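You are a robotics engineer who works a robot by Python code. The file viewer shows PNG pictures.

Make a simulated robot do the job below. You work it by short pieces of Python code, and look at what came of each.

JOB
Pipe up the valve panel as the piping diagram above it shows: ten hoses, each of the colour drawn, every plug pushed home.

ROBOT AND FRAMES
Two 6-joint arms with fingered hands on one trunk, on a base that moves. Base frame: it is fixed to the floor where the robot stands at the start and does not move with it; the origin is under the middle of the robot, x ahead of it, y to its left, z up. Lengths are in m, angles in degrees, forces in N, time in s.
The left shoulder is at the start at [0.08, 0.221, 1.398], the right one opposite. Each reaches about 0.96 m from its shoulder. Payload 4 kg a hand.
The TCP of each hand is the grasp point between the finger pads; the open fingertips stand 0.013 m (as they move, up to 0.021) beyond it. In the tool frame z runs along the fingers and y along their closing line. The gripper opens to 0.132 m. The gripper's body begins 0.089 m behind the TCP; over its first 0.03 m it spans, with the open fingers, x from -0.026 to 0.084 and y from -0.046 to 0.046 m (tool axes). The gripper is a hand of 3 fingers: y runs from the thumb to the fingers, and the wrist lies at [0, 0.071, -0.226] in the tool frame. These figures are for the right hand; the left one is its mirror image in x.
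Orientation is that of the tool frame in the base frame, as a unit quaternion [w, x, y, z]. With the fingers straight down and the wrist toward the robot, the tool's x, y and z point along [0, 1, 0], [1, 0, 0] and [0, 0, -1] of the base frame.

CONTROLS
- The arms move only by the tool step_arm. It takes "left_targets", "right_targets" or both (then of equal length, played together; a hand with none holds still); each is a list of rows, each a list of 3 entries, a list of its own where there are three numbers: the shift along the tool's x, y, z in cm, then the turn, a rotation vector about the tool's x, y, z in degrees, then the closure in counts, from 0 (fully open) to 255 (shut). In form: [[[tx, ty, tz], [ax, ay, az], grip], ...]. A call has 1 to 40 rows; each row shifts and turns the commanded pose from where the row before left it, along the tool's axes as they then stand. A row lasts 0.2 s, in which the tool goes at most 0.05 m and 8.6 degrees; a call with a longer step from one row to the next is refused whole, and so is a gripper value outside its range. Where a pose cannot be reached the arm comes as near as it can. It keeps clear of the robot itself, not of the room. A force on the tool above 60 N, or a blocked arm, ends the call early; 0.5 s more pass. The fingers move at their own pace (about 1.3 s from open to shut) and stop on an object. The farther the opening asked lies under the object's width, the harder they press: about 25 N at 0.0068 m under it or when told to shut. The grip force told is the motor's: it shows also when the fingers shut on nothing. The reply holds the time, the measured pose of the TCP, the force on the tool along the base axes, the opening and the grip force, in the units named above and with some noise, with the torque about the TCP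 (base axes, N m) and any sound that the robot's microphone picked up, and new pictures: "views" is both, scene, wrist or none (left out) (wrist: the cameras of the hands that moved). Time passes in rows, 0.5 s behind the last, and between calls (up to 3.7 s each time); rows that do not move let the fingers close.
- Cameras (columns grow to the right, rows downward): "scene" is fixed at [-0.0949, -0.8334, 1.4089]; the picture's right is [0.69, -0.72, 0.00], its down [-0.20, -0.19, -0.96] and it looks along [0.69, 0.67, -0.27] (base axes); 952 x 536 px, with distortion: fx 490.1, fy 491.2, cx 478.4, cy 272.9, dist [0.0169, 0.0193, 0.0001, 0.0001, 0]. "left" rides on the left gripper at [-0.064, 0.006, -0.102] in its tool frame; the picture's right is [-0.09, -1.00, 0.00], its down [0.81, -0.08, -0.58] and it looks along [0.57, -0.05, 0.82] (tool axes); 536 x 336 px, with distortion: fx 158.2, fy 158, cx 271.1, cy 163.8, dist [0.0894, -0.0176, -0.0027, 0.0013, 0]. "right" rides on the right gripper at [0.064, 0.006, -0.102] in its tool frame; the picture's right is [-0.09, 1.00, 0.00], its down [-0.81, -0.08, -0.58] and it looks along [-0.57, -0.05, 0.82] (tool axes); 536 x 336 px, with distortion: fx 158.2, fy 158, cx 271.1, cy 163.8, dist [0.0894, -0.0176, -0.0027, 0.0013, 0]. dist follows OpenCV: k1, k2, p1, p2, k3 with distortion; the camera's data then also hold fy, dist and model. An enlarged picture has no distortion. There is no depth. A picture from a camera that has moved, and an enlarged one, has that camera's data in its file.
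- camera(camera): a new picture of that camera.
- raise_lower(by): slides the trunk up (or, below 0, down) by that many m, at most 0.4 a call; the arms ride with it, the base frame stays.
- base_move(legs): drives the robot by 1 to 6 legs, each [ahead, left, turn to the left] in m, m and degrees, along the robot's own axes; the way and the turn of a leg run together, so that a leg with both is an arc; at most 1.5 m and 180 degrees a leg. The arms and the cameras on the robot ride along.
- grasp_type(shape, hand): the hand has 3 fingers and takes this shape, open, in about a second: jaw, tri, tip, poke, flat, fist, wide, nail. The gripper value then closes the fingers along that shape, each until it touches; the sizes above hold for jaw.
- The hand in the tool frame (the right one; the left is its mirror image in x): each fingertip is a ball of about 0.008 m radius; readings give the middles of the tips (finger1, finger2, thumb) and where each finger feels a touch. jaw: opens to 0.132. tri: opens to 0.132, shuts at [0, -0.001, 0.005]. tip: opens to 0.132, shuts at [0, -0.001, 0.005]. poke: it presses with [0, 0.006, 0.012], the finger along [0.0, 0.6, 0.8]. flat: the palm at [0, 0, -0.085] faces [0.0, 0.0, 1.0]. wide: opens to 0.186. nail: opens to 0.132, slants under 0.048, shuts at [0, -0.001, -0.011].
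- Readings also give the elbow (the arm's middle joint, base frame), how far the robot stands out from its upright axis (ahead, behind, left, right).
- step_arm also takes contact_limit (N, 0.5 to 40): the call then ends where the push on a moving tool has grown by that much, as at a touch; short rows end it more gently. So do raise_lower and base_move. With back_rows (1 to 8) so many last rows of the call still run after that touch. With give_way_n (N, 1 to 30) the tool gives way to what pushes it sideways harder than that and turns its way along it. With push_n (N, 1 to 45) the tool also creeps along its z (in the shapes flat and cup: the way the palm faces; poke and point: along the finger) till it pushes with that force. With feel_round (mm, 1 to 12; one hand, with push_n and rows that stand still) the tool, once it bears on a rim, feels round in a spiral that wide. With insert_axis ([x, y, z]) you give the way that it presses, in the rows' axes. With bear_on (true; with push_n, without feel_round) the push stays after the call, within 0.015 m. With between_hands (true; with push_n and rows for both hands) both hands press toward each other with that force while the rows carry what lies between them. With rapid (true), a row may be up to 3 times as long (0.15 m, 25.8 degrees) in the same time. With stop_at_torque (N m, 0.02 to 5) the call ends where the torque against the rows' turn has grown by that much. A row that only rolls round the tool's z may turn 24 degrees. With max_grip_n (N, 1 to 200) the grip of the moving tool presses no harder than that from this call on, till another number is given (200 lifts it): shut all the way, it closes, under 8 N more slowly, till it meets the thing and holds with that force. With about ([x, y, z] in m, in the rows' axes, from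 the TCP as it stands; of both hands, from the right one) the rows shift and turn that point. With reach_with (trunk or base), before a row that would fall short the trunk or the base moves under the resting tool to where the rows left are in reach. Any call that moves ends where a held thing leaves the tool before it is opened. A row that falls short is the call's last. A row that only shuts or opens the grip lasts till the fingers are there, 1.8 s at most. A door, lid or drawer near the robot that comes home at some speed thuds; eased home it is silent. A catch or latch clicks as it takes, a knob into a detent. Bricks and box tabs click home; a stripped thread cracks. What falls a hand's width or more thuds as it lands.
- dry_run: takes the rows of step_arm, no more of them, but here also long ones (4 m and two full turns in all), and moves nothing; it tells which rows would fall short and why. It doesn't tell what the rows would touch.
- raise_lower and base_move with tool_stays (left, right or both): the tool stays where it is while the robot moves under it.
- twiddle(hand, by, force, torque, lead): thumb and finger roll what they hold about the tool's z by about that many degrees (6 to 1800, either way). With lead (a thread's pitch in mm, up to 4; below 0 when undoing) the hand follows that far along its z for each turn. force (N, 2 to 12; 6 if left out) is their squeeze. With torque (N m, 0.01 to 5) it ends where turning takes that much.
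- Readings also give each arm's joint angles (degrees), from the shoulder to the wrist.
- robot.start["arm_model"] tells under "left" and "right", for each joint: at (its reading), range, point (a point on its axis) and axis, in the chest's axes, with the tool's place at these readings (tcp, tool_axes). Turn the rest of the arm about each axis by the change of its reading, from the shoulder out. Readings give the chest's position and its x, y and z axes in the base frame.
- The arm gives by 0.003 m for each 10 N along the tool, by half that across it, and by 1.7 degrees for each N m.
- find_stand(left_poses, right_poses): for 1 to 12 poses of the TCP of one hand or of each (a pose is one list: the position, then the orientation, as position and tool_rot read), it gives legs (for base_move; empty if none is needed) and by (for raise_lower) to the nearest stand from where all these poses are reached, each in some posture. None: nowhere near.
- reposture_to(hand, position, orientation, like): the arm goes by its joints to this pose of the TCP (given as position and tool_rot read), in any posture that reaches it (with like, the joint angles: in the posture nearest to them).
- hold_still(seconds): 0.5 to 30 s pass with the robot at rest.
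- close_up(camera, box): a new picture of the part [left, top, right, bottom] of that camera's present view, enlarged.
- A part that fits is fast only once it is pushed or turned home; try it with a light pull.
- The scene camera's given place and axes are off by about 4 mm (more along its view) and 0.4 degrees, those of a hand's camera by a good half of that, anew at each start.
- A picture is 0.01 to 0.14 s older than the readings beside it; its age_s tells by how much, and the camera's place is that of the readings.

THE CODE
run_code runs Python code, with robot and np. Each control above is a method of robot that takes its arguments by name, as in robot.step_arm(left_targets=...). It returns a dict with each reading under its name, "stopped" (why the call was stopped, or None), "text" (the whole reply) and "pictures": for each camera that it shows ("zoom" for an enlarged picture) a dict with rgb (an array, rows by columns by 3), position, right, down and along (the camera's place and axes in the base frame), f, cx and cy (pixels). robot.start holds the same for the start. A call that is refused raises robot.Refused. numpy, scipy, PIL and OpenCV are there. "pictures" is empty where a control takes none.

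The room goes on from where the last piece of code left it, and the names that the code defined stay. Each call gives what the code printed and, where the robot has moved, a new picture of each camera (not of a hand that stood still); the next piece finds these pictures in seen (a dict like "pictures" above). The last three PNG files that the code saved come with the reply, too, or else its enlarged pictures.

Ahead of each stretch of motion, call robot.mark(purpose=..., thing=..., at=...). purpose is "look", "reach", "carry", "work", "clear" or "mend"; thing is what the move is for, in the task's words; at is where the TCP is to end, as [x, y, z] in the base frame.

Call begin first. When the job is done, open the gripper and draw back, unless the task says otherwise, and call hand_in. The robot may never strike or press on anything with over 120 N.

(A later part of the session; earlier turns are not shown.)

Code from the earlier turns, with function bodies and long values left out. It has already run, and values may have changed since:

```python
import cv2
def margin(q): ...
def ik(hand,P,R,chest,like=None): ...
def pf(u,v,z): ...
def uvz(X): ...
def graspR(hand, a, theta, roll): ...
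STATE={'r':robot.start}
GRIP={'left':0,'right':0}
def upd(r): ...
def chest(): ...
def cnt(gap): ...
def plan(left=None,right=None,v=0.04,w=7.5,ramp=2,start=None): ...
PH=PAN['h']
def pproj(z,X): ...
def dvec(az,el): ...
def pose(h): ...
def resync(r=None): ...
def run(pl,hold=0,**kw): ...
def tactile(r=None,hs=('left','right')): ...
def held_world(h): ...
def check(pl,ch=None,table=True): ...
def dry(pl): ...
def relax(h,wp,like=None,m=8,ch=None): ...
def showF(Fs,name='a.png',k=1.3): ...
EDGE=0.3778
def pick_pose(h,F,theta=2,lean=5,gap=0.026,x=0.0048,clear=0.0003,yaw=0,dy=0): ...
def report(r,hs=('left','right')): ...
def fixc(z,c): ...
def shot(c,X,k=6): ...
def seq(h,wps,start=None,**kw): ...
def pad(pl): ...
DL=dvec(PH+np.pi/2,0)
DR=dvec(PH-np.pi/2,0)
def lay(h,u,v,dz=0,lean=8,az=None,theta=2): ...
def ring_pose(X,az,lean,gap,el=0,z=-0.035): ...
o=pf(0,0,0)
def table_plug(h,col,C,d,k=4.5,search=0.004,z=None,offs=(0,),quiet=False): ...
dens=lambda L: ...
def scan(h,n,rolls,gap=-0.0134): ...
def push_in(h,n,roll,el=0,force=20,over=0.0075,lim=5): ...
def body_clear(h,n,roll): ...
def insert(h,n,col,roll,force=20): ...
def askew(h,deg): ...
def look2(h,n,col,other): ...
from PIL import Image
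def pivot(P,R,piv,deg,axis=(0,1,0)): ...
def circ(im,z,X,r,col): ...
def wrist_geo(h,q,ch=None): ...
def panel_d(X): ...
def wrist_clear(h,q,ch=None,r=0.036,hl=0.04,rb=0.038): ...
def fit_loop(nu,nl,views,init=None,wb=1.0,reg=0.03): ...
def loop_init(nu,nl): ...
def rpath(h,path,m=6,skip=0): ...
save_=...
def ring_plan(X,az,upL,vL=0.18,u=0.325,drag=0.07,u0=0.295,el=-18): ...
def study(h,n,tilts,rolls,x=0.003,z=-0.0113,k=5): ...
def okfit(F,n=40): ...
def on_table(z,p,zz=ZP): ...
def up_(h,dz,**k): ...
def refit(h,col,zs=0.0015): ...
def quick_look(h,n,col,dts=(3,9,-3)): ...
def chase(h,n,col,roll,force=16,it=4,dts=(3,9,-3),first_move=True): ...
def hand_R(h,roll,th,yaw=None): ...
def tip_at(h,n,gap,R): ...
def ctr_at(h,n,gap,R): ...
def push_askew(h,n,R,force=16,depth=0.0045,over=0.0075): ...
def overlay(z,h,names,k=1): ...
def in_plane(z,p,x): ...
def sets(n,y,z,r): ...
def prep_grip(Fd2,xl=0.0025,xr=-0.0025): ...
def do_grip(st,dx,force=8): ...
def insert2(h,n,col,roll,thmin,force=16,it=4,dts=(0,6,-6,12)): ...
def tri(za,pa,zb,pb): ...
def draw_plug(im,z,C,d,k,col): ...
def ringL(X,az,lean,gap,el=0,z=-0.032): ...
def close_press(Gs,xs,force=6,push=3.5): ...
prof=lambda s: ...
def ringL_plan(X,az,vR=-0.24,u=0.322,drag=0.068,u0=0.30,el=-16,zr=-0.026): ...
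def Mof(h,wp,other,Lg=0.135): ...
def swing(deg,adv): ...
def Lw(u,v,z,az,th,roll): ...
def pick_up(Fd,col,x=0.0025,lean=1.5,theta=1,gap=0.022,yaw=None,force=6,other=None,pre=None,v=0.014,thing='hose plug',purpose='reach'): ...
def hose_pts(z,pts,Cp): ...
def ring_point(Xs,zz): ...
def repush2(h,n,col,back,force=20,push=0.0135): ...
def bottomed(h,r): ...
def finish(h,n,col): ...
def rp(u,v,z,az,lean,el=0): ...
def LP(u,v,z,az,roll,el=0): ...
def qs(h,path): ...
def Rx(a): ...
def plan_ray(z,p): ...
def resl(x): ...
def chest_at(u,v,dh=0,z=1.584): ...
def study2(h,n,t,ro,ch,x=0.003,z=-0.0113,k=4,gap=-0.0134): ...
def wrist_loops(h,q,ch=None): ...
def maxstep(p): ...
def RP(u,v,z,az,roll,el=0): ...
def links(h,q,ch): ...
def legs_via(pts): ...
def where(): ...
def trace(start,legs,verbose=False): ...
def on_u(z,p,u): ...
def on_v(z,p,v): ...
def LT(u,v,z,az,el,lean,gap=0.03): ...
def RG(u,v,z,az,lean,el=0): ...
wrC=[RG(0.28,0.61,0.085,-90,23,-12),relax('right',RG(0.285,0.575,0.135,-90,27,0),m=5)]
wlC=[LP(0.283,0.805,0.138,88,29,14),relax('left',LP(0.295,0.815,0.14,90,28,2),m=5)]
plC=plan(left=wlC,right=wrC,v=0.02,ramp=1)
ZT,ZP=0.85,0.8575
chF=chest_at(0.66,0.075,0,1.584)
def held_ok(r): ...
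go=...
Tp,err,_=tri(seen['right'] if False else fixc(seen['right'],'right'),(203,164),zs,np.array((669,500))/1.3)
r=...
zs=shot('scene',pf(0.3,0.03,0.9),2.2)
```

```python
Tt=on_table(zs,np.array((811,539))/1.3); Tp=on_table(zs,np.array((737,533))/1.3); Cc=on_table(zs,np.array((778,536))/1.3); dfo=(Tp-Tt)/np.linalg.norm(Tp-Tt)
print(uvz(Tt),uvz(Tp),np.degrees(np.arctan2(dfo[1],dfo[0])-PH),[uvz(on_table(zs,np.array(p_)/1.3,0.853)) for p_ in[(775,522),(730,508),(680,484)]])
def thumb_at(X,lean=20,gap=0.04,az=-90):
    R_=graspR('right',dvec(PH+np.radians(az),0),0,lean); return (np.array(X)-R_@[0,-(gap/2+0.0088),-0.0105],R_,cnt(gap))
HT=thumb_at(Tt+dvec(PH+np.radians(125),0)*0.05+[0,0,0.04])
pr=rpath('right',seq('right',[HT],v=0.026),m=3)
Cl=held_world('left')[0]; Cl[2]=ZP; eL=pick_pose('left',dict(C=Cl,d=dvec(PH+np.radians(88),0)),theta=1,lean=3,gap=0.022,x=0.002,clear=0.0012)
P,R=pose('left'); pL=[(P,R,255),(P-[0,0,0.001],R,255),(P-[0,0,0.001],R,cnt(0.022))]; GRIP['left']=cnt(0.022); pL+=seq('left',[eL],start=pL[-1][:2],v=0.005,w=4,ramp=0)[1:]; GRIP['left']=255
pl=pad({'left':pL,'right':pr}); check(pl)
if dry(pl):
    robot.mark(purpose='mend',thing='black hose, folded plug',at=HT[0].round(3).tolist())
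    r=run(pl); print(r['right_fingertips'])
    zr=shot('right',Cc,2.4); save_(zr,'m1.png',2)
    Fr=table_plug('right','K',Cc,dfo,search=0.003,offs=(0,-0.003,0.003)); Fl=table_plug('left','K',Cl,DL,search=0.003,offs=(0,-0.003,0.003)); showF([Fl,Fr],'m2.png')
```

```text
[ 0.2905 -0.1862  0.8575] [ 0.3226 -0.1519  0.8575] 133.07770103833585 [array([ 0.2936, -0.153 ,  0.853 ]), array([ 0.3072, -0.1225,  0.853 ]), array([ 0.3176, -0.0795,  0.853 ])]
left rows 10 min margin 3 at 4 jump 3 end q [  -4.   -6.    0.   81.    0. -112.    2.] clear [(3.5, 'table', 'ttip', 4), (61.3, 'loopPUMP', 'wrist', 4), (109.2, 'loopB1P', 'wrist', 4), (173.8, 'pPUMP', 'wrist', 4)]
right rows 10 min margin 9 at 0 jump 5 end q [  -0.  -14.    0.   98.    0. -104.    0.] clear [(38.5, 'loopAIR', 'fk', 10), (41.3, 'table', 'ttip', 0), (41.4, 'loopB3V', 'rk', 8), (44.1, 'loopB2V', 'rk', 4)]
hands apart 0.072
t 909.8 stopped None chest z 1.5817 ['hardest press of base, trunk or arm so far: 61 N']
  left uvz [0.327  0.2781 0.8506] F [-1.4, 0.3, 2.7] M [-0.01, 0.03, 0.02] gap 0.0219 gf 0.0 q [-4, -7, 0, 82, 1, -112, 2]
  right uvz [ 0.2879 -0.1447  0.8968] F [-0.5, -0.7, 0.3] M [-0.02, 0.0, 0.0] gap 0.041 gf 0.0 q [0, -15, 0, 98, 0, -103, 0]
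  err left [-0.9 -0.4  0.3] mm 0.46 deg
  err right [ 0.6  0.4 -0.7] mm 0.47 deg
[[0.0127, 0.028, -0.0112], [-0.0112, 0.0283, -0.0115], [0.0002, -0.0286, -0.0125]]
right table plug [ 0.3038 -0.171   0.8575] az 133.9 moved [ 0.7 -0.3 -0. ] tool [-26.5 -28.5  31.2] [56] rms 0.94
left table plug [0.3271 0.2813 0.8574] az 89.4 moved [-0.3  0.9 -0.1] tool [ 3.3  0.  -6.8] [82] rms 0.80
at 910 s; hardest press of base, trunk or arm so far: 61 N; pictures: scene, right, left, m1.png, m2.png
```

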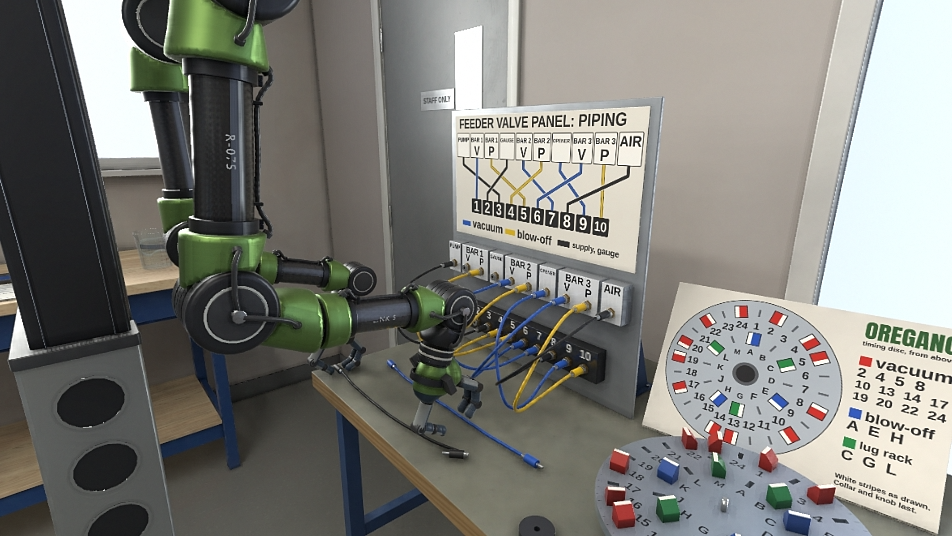

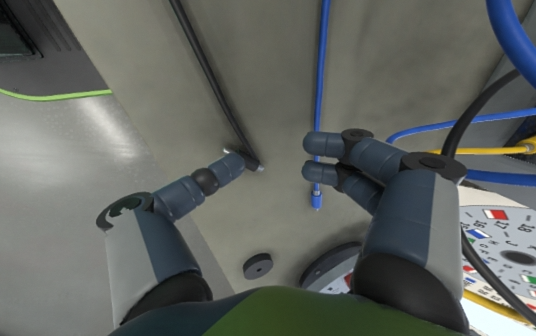

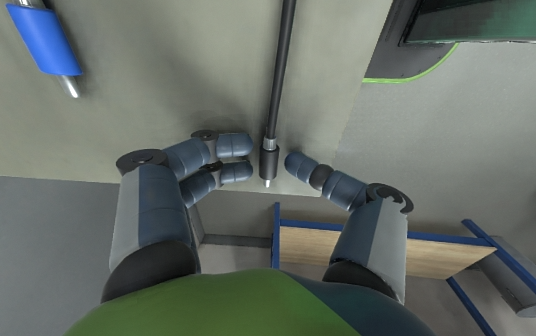

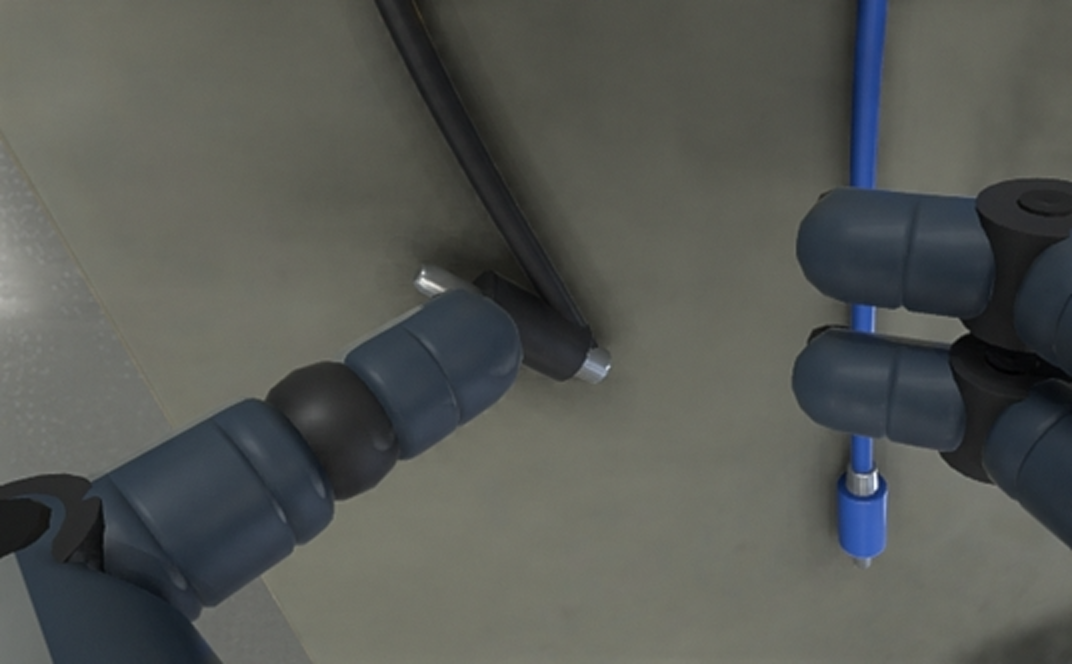

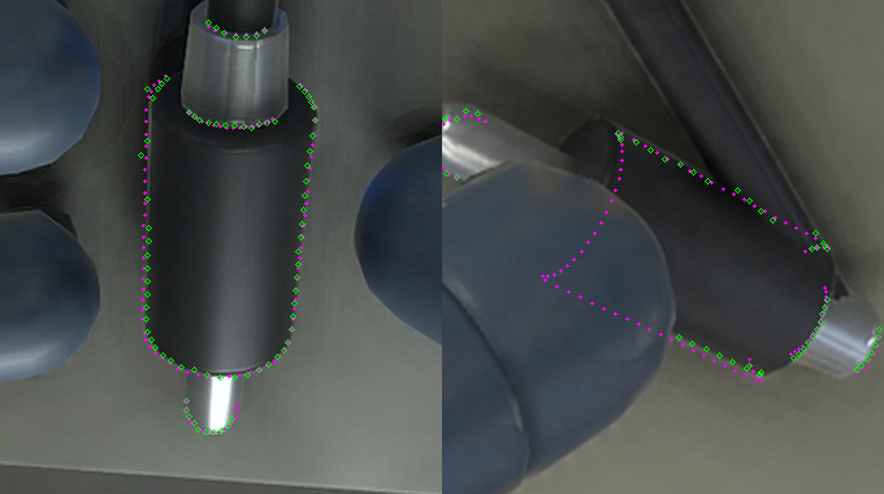

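```python
Tt=Fr['C']-Fr['d']*0.0195; print(uvz(Tt),[uvz(on_table(zr,np.array(p_)/2,0.854)) for p_ in[(540,275),(500,210),(440,100)]])
zt=0.85+0.0105
def arc(a_,r_,dz=0,lean=16): X_=Tt+dvec(PH+np.radians(a_),0)*r_; X_[2]=zt+dz; return thumb_at(X_,lean=lean)
w=[arc(119,0.054,0.014,18),arc(119,0.054)]
p1=seq('right',w,v=0.013,ramp=1)
g0=GRIP['right']; p2=seq('right',[arc(127,0.045),arc(150,0.0415),arc(180,0.0405),arc(210,0.04),arc(235,0.039),arc(252,0.038)],start=w[-1][:2],v=0.009,ramp=1)
pl={'right':p1+p2[1:]}; check(pl)
if dry(pl):
    robot.mark(purpose='mend',thing='black hose, folded plug',at=p2[-1][0].round(3).tolist())
    r=run(pl)
    zr=shot('right',Tt+DR*0.02,2.6); save_(zr,'m1.png',2)
```

```text
[ 0.2903 -0.185   0.8573] [array([ 0.2986, -0.1603,  0.854 ]), array([ 0.3038, -0.144 ,  0.854 ]), array([ 0.31 , -0.121,  0.854])]
right rows 18 min margin 12 at 0 jump 3 end q [  13.   -6.    0.   84.   -5. -101.  -13.] clear [(7.9, 'table', 'ttip', 5), (21.5, 'loopB3P', 'rk', 18), (38.1, 'loopAIR', 'fk', 1), (43.4, 'loopOPEN', 'fk', 3)]
hands apart 0.247
t 914.5 stopped None chest z 1.581 ['hardest press of base, trunk or arm so far: 61 N']
  right uvz [ 0.2727 -0.2213  0.8591] F [0.2, -1.2, 0.7] M [0.02, -0.02, 0.02] gap 0.0393 gf 0.1 q [14, -7, 0, 85, -6, -101, -13]
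  err right [-1.2 -0.   0.7] mm 0.32 deg
at 915 s; hardest press of base, trunk or arm so far: 61 N; pictures: scene, right, m1.png
```

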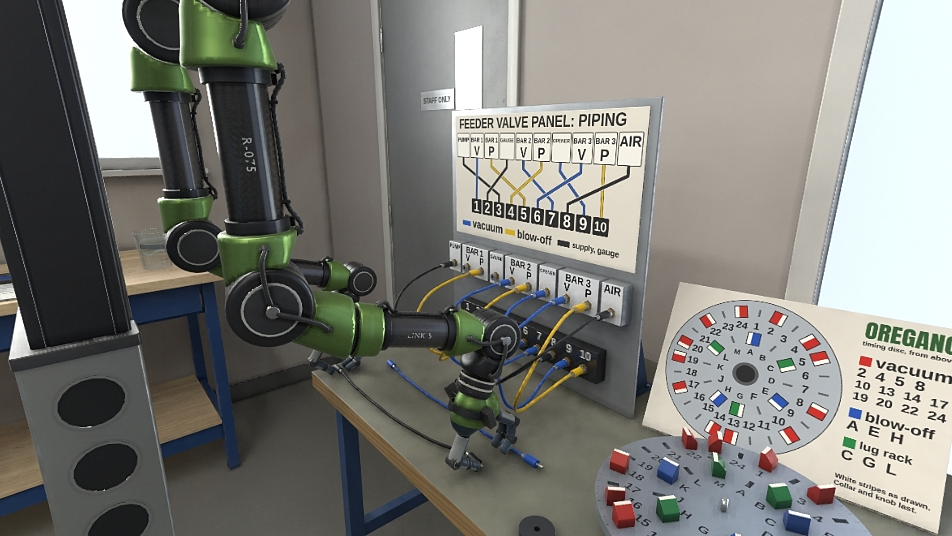

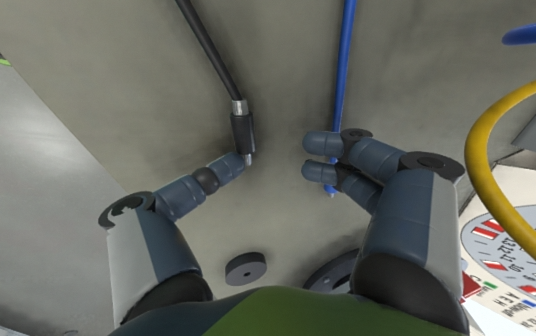

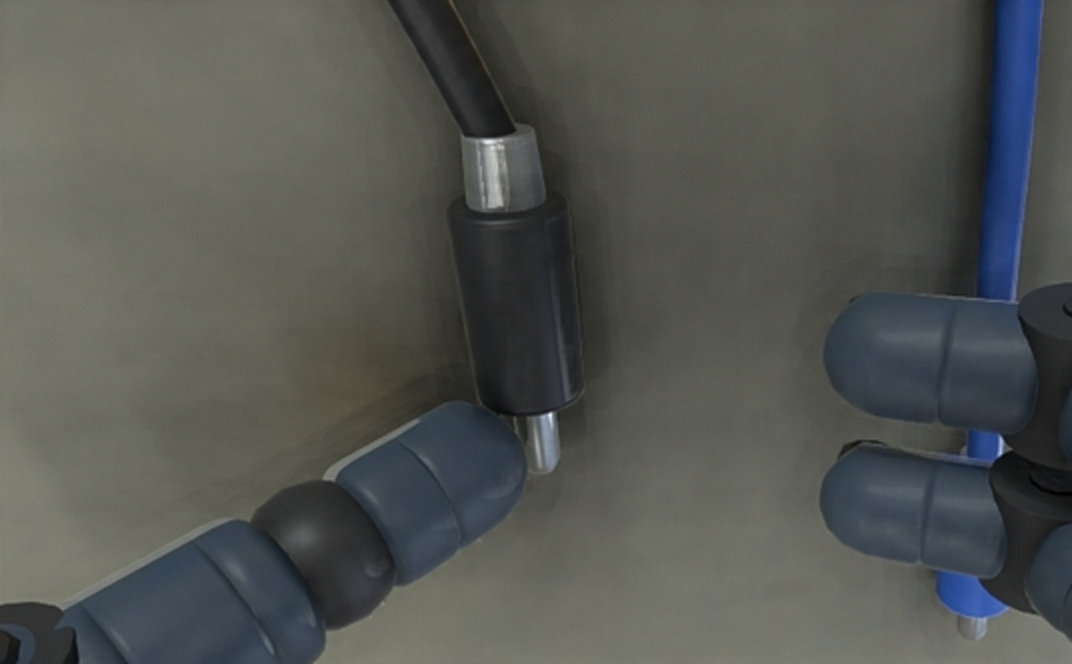

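```python
c_=on_table(zr,np.array((518,305))/2); Fr=table_plug('right','K',c_,DR,search=0.003,offs=(0,-0.003,0.003))
e=pick_pose('right',Fr,theta=1,lean=3,gap=0.022,x=0.002,clear=0.0006); P,R=pose('right')
w=[(P+pf(0.012,0.007,0.004)-o,graspR('right',DR,1,11),cnt(0.034)),(e[0]+[0,0,0.007],graspR('right',Fr['d'],1,5),cnt(0.026)),e]
pl={'right':rpath('right',seq('right',w,v=0.009,w=5,ramp=0),m=2)+[e]}; check(pl); print(wrist_loops('right',qs('right',pl['right'])[-1]))
if okfit(Fr,60) and dry(pl):
    robot.mark(purpose='reach',thing='black hose, both plugs',at=e[0].round(3).tolist())
    r=run(pl)
    Gs={'left':table_plug('left','K',Fl['C'],Fl['d'],search=0.003,offs=(0,-0.003,0.003)),'right':table_plug('right','K',Fr['C'],Fr['d'],search=0.003,offs=(0,-0.003,0.003))}; showF(list(Gs.values()),'m2.png')
    zl=shot('left',pf(EDGE,0.245,0.85),3); save_(zl,'m1.png',2); print(pproj(zl,np.array([pf(EDGE,v_,0.85) for v_ in(0.225,0.245,0.265,0.29)]))*2)
```

```text
right table plug [ 0.2903 -0.2016  0.8575] az -95.4 moved [ 0.3  0.4 -0. ] tool [ 19.6 -17.5  -3.4] [84] rms 0.87
right rows 6 min margin 3 at 5 jump 4 end q [   9.   -0.    0.   75.   -3. -112.   -3.] clear [(2.9, 'table', 'ttip', 5), (20.7, 'loopAIR', 'wrist', 5), (22.1, 'loopB3P', 'rk', 0), (49.9, 'loopB3V', 'wrist', 5)]
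hands apart 0.308
[(np.float64(35.5), 'AIR'), (np.float64(47.0), 'B3P')]
t 916.3 stopped None chest z 1.581 ['hardest press of base, trunk or arm so far: 61 N']
  right uvz [ 0.2896 -0.1998  0.8497] F [0.0, -0.4, 1.1] M [-0.01, -0.02, 0.0] gap 0.0225 gf 0.1 q [9, -1, 0, 76, -3, -112, -3]
  err right [-0.2  0.1 -0. ] mm 0.24 deg
left table plug [0.3276 0.2812 0.8574] az 89.5 moved [-0.5 -0.   0. ] tool [ 3.6 -0.2 -6.8] [77] rms 0.80
right table plug [ 0.29   -0.2021  0.8575] az -94.3 moved [ 0.2 -0.5  0.1] tool [-2.5  0.2 -7.8] [83] rms 0.93
[[626.4528 128.404 ]
 [557.3335 331.0243]
 [502.0354 493.1284]
 [446.7349 655.2394]]
at 916 s; hardest press of base, trunk or arm so far: 61 N; pictures: scene, right, m2.png, m1.png
```

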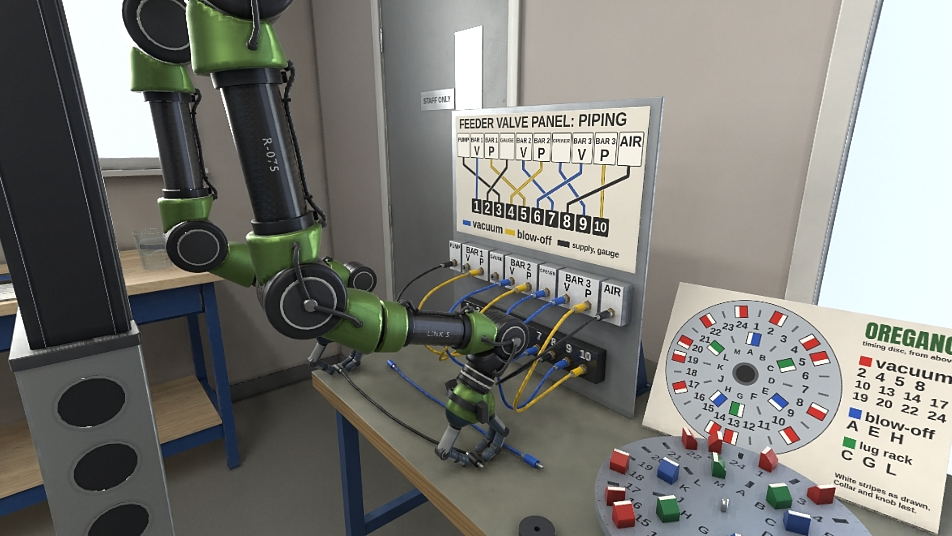

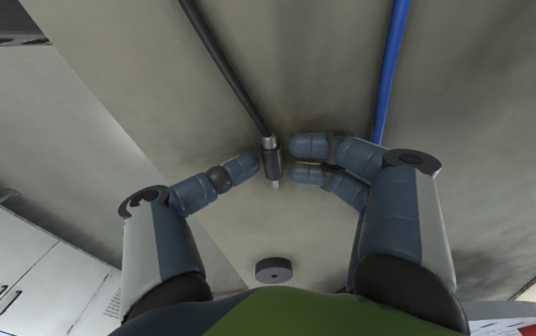

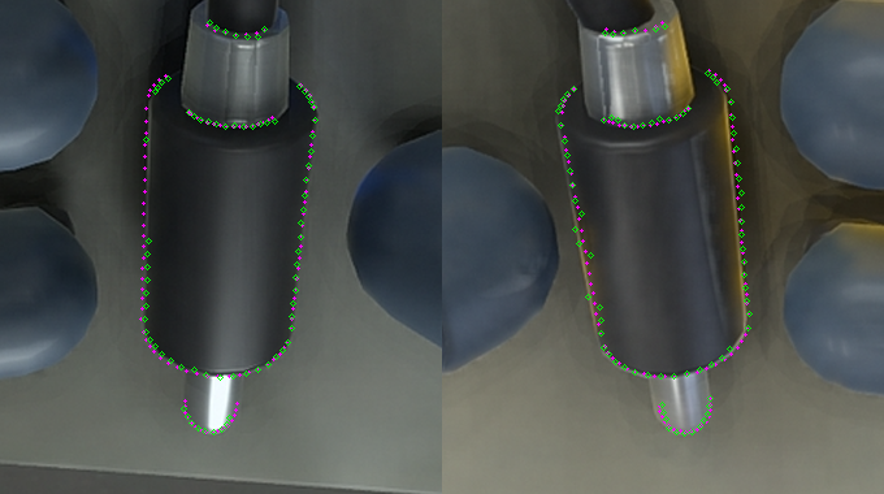

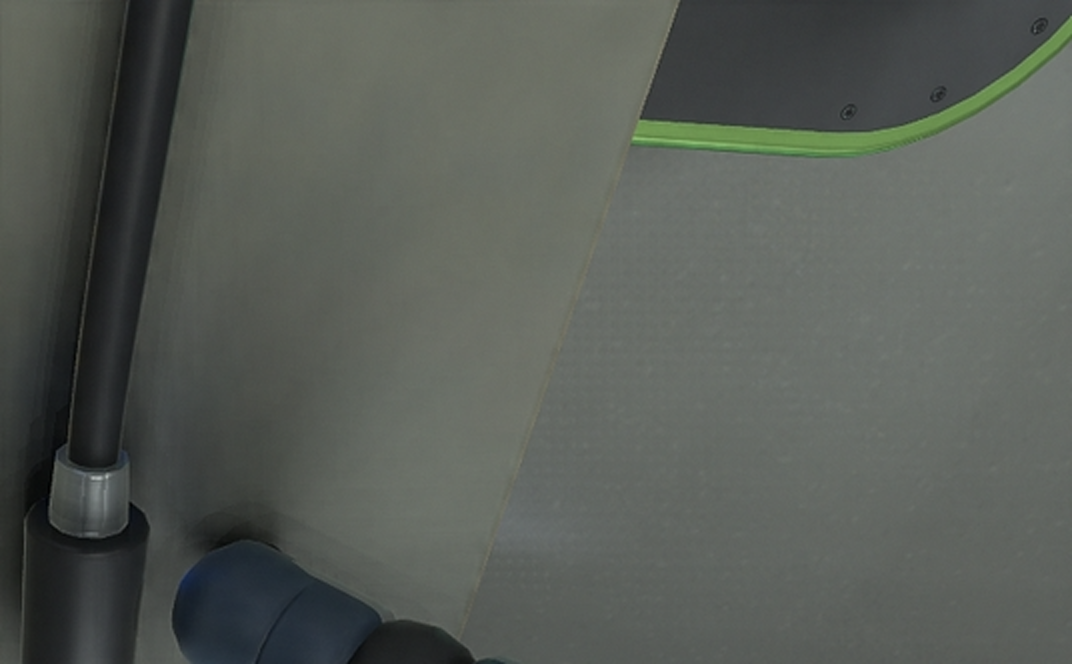

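```python
import inspect
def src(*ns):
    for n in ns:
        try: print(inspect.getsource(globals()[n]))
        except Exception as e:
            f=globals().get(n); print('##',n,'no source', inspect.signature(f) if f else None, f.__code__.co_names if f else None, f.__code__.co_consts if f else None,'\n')
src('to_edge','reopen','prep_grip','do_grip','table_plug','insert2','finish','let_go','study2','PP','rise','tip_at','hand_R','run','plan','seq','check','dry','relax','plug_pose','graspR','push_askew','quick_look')
```

```text
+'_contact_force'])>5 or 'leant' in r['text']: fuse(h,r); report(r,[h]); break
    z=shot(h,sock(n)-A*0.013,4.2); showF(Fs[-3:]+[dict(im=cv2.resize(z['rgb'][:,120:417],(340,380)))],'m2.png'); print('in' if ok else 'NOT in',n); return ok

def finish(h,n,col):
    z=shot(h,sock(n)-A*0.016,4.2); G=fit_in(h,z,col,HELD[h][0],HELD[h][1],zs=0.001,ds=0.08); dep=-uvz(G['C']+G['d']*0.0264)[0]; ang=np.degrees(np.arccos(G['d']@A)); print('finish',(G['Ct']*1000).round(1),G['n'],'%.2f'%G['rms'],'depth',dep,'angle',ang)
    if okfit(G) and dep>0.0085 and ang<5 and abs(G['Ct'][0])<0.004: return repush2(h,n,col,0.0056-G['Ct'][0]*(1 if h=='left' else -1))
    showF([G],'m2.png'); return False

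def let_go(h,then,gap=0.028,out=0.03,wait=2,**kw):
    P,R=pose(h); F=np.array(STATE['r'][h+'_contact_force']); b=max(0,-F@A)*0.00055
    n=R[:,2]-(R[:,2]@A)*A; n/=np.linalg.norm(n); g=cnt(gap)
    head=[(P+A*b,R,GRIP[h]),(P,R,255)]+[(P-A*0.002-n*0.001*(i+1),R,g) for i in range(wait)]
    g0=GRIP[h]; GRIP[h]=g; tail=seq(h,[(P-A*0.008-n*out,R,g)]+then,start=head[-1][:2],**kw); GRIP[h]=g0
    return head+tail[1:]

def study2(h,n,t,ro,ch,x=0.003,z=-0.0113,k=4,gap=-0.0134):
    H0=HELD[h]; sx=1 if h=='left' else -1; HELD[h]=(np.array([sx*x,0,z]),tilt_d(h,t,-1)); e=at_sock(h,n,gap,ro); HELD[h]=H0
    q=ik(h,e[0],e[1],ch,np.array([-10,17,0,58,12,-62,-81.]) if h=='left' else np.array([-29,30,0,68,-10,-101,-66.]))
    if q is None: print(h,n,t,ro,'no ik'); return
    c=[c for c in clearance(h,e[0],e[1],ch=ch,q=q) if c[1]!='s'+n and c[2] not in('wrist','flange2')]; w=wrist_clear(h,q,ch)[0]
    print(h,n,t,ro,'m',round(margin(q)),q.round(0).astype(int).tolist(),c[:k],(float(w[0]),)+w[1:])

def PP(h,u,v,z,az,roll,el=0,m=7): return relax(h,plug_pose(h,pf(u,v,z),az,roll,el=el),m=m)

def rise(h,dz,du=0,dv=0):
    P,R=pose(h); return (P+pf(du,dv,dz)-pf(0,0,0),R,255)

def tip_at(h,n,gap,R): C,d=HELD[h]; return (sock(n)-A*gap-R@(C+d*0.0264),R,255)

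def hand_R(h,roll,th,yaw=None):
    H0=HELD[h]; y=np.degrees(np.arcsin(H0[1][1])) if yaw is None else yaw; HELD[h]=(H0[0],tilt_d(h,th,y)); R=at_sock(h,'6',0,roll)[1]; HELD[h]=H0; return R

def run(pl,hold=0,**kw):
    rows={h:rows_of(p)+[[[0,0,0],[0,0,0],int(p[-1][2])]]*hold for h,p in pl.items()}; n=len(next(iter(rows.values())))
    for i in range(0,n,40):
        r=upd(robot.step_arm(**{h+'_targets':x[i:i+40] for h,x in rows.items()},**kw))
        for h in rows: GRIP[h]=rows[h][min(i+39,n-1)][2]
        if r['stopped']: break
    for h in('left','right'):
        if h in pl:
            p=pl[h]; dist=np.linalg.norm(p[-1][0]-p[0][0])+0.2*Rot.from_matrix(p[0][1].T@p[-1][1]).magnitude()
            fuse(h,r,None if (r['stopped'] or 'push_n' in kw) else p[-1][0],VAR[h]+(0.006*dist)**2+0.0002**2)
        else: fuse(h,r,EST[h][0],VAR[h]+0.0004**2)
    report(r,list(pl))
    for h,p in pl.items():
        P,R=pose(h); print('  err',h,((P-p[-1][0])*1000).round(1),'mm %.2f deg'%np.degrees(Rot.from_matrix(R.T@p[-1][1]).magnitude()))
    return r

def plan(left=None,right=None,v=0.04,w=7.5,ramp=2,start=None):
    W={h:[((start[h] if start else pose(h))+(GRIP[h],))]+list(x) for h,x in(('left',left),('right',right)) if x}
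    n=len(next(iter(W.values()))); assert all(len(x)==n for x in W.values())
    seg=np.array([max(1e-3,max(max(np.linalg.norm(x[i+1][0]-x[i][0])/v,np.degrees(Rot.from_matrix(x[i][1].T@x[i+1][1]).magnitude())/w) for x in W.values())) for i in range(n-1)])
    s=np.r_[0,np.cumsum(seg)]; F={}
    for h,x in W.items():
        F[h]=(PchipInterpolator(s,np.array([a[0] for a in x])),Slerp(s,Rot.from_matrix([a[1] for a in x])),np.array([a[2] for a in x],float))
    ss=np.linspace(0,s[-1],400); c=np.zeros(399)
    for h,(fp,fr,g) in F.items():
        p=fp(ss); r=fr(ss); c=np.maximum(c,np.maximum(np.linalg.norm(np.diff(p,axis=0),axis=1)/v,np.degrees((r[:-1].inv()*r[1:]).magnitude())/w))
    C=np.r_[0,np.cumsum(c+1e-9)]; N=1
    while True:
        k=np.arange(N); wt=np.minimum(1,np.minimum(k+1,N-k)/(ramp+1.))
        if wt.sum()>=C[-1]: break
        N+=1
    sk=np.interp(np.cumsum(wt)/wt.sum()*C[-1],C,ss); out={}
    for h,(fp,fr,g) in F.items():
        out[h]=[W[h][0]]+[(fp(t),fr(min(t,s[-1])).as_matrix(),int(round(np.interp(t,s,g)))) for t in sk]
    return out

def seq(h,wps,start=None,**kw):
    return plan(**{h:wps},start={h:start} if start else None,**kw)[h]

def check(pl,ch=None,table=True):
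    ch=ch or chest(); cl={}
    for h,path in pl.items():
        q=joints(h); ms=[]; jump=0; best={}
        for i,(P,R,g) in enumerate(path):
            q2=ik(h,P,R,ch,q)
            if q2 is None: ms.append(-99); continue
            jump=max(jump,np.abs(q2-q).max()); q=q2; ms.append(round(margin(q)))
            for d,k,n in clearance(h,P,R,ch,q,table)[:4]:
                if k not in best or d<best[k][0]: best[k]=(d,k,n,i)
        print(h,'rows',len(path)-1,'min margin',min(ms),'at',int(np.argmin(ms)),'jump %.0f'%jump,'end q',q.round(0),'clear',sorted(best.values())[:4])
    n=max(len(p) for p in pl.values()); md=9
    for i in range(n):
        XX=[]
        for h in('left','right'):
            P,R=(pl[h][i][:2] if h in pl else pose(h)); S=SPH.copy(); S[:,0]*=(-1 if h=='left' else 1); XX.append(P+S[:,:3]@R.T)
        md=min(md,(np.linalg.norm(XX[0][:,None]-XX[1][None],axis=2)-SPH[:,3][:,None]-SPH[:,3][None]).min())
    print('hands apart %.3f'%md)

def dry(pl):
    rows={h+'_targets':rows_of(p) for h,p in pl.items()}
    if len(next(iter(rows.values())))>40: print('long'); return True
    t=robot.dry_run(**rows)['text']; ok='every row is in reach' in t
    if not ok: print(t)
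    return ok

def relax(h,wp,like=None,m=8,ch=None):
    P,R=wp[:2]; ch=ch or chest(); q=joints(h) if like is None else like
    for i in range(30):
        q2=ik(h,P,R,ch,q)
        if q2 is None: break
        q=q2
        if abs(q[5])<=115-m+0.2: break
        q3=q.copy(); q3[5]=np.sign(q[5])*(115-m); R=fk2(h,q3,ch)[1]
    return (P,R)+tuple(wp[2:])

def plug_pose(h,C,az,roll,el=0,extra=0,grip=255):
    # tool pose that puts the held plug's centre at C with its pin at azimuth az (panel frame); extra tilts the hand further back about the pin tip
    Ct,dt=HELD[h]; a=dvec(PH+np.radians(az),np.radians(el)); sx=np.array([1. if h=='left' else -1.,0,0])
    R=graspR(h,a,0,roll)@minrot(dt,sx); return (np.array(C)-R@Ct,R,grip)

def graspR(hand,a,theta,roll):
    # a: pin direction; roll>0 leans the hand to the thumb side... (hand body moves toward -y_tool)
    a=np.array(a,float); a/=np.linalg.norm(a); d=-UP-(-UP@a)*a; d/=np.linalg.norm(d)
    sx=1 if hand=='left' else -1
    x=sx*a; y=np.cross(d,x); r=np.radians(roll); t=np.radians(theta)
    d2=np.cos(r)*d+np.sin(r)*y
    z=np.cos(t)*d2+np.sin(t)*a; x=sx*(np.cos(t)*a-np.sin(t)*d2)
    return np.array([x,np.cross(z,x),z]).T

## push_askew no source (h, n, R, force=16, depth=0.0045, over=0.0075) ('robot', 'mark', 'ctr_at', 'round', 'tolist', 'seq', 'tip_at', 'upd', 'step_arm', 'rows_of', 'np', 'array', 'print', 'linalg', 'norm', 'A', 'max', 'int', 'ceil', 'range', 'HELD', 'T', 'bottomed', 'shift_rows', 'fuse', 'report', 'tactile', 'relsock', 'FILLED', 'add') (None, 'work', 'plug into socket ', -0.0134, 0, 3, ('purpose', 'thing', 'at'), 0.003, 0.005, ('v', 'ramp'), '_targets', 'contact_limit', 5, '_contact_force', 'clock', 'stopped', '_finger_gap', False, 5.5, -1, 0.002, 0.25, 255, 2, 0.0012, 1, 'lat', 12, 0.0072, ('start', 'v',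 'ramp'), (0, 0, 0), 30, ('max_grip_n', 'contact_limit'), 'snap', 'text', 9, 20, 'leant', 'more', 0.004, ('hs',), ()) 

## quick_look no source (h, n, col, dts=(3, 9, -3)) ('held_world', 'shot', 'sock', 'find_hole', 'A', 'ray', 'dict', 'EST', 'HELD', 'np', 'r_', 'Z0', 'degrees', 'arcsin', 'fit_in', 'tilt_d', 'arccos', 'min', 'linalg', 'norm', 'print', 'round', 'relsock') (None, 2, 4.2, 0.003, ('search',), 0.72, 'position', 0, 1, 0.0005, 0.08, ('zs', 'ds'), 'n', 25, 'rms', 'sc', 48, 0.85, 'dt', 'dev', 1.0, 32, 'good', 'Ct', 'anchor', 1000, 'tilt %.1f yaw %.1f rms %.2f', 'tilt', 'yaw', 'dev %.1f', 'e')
at 916 s; hardest press of base, trunk or arm so far: 61 N; pictures: none, as the robot has not moved
```

```python
r=robot.camera(camera='scene'); save_(r['pictures']['scene'],'m1.png',1.5)
zl=robot.camera(camera='left')['pictures']['left']; zr=robot.camera(camera='right')['pictures']['right']
Image.fromarray(cv2.resize(np.hstack([zl['rgb'],zr['rgb']]),None,fx=1.5,fy=1.5,interpolation=cv2.INTER_CUBIC)).save('m3.png')
showF(list(Gs.values()),'m2.png')
print(where(),[uvz(pose(h)[0]) for h in('left','right')],GRIP)
```

```text
(array([0.6579, 0.0732]), np.float64(0.0)) [array([0.3273, 0.2778, 0.8506]), array([ 0.2896, -0.1998,  0.8497])] {'left': 212, 'right': 212}
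at 916 s; hardest press of base, trunk or arm so far: 61 N; pictures: m1.png, m3.png, m2.png
```

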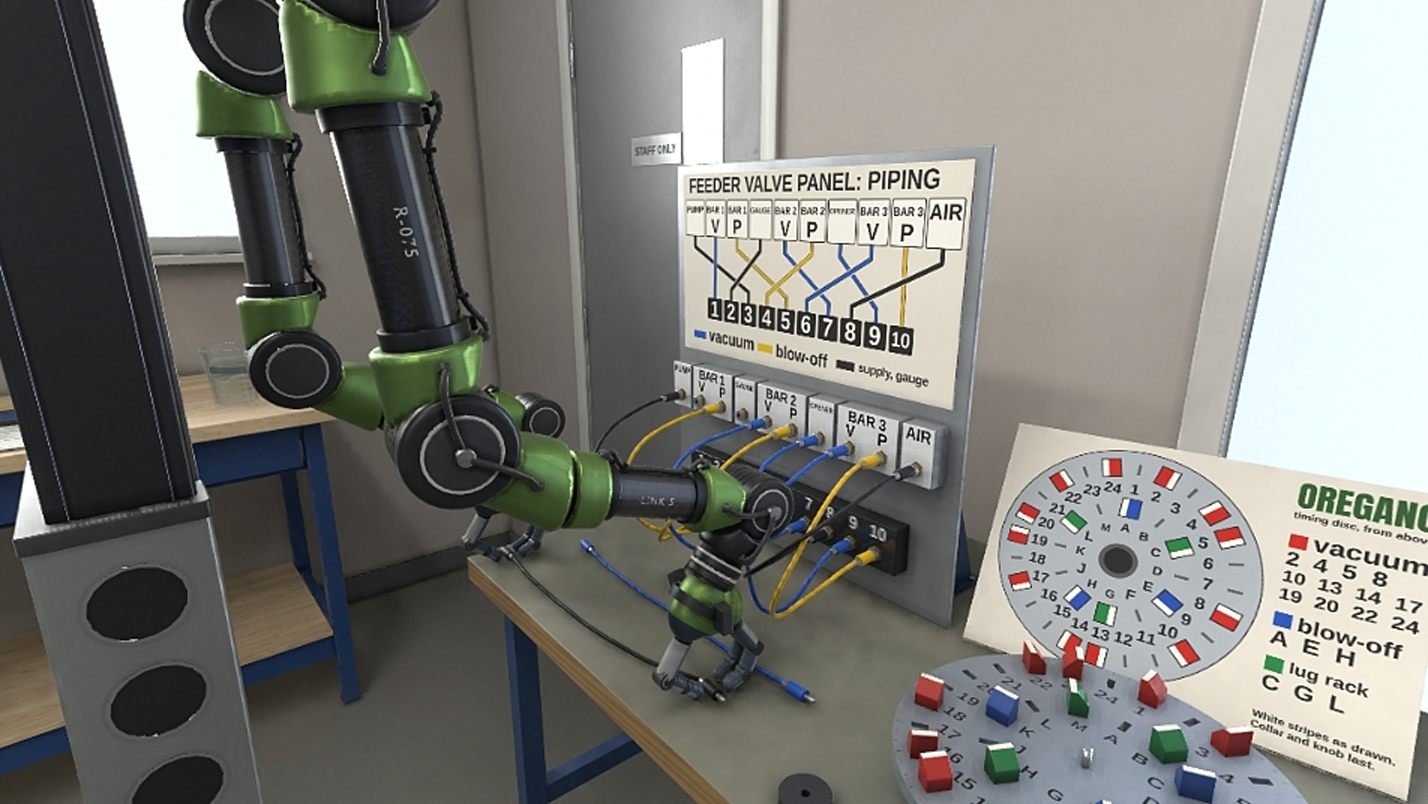

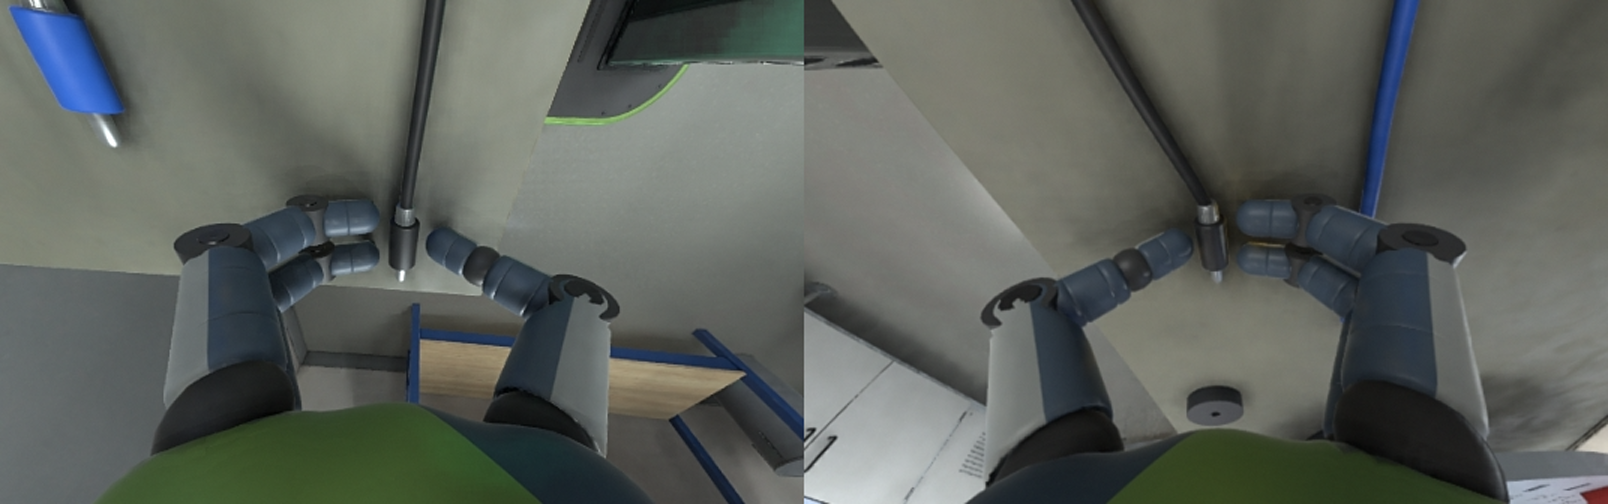

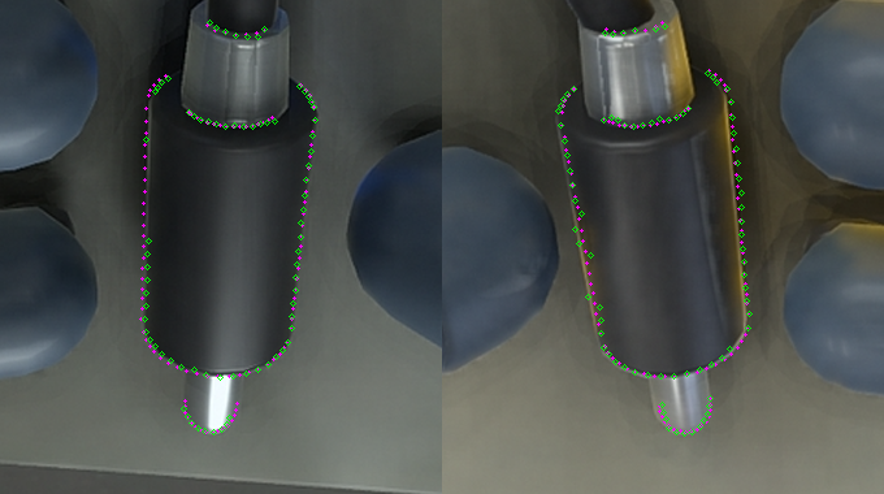

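```python
ch=chest(); print(uvz(ch[0]))
for n in('2','1'):
    for t in(6,10,14):
        for ro in(54,60,66,72,78):
            study2('left',n,t,ro,ch,z=-0.0105,k=3)
```

```text
[0.6577 0.0736 1.581 ]
left 2 6 54 m 26 [-1, 36, 0, 28, 16, -60, -93] [(9.3, 'lowblock', 'fdj'), (11.3, 's1', 'tm'), (21.1, 'p3', 'rd')] (-20.8, 'pPUMP', 'wball')
left 2 6 60 no ik
left 2 6 66 no ik
left 2 6 72 no ik
left 2 6 78 no ik
left 2 10 54 m 35 [-1, 31, 0, 37, 15, -60, -89] [(9.7, 'lowblock', 'fdj'), (12.8, 's1', 'tm'), (20.1, 'p3', 'rd')] (-18.3, 'pPUMP', 'wball')
left 2 10 60 m 27 [1, 34, 0, 29, 24, -57, -96] [(9.7, 'lowblock', 'fdj'), (15.2, 's1', 'tdj'), (21.6, 'p3', 'rtip')] (-2.4, 'pPUMP', 'wball')
left 2 10 66 no ik
left 2 10 72 no ik
left 2 10 78 no ik
left 2 14 54 m 41 [-2, 27, 0, 43, 15, -59, -85] [(10.1, 'lowblock', 'ftip'), (14.0, 's1', 'tdj'), (19.0, 'p3', 'rd')] (-10.3, 'pPUMP', 'wball')
left 2 14 60 m 35 [0, 29, 0, 37, 23, -57, -91] [(10.1, 'lowblock', 'ftip'), (16.1, 's1', 'tdj'), (20.6, 'p3', 'rtip')] (2.1, 'pPUMP', 'wball')
left 2 14 66 m 25 [2, 33, 0, 27, 32, -53, -99] [(10.1, 'lowblock', 'ftip'), (18.6, 's1', 'tdj'), (21.9, 'p3', 'rtip')] (15.3, 'pPUMP', 'wcyl')
left 2 14 72 no ik
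left 2 14 78 no ik
left 1 6 54 m 25 [4, 37, 0, 27, 16, -60, -98] [(9.3, 'lowblock', 'fdj'), (21.7, 's2', 'ftip'), (46.5, 'table', 'tk')] (20.7, 'upblock', 'wcyl')
left 1 6 60 no ik
left 1 6 66 no ik
left 1 6 72 no ik
left 1 6 78 no ik
left 1 10 54 m 35 [3, 31, 0, 37, 16, -61, -94] [(9.7, 'lowblock', 'fdj'), (22.3, 's2', 'ftip'), (38.2, 'plate', 'fdj')] (22.5, 'pPUMP', 'wball')
left 1 10 60 m 25 [5, 35, 0, 27, 24, -57, -101] [(9.7, 'lowblock', 'fdj'), (23.6, 's2', 'ftip'), (38.2, 'plate', 'fdj')] (37.4, 'pPUMP', 'wball')
left 1 10 66 no ik
left 1 10 72 no ik
left 1 10 78 no ik
left 1 14 54 m 41 [3, 27, 0, 43, 16, -60, -90] [(10.1, 'lowblock', 'ftip'), (22.9, 's2', 'ftip'), (38.6, 'plate', 'ftip')] (24.0, 'pPUMP', 'wball')
left 1 14 60 m 34 [5, 30, 0, 36, 24, -58, -96] [(10.1, 'lowblock', 'ftip'), (24.3, 's2', 'ftip'), (38.6, 'plate', 'ftip')] (38.6, 'pPUMP', 'wball')
left 1 14 66 m 21 [7, 35, 0, 23, 33, -54, -105] [(10.1, 'lowblock', 'ftip'), (25.6, 's2', 'ftip'), (33.6, 'table', 'tk')] (53.7, 'pPUMP', 'wball')
left 1 14 72 no ik
left 1 14 78 no ik
at 916 s; hardest press of base, trunk or arm so far: 61 N; pictures: none, as the robot has not moved
```

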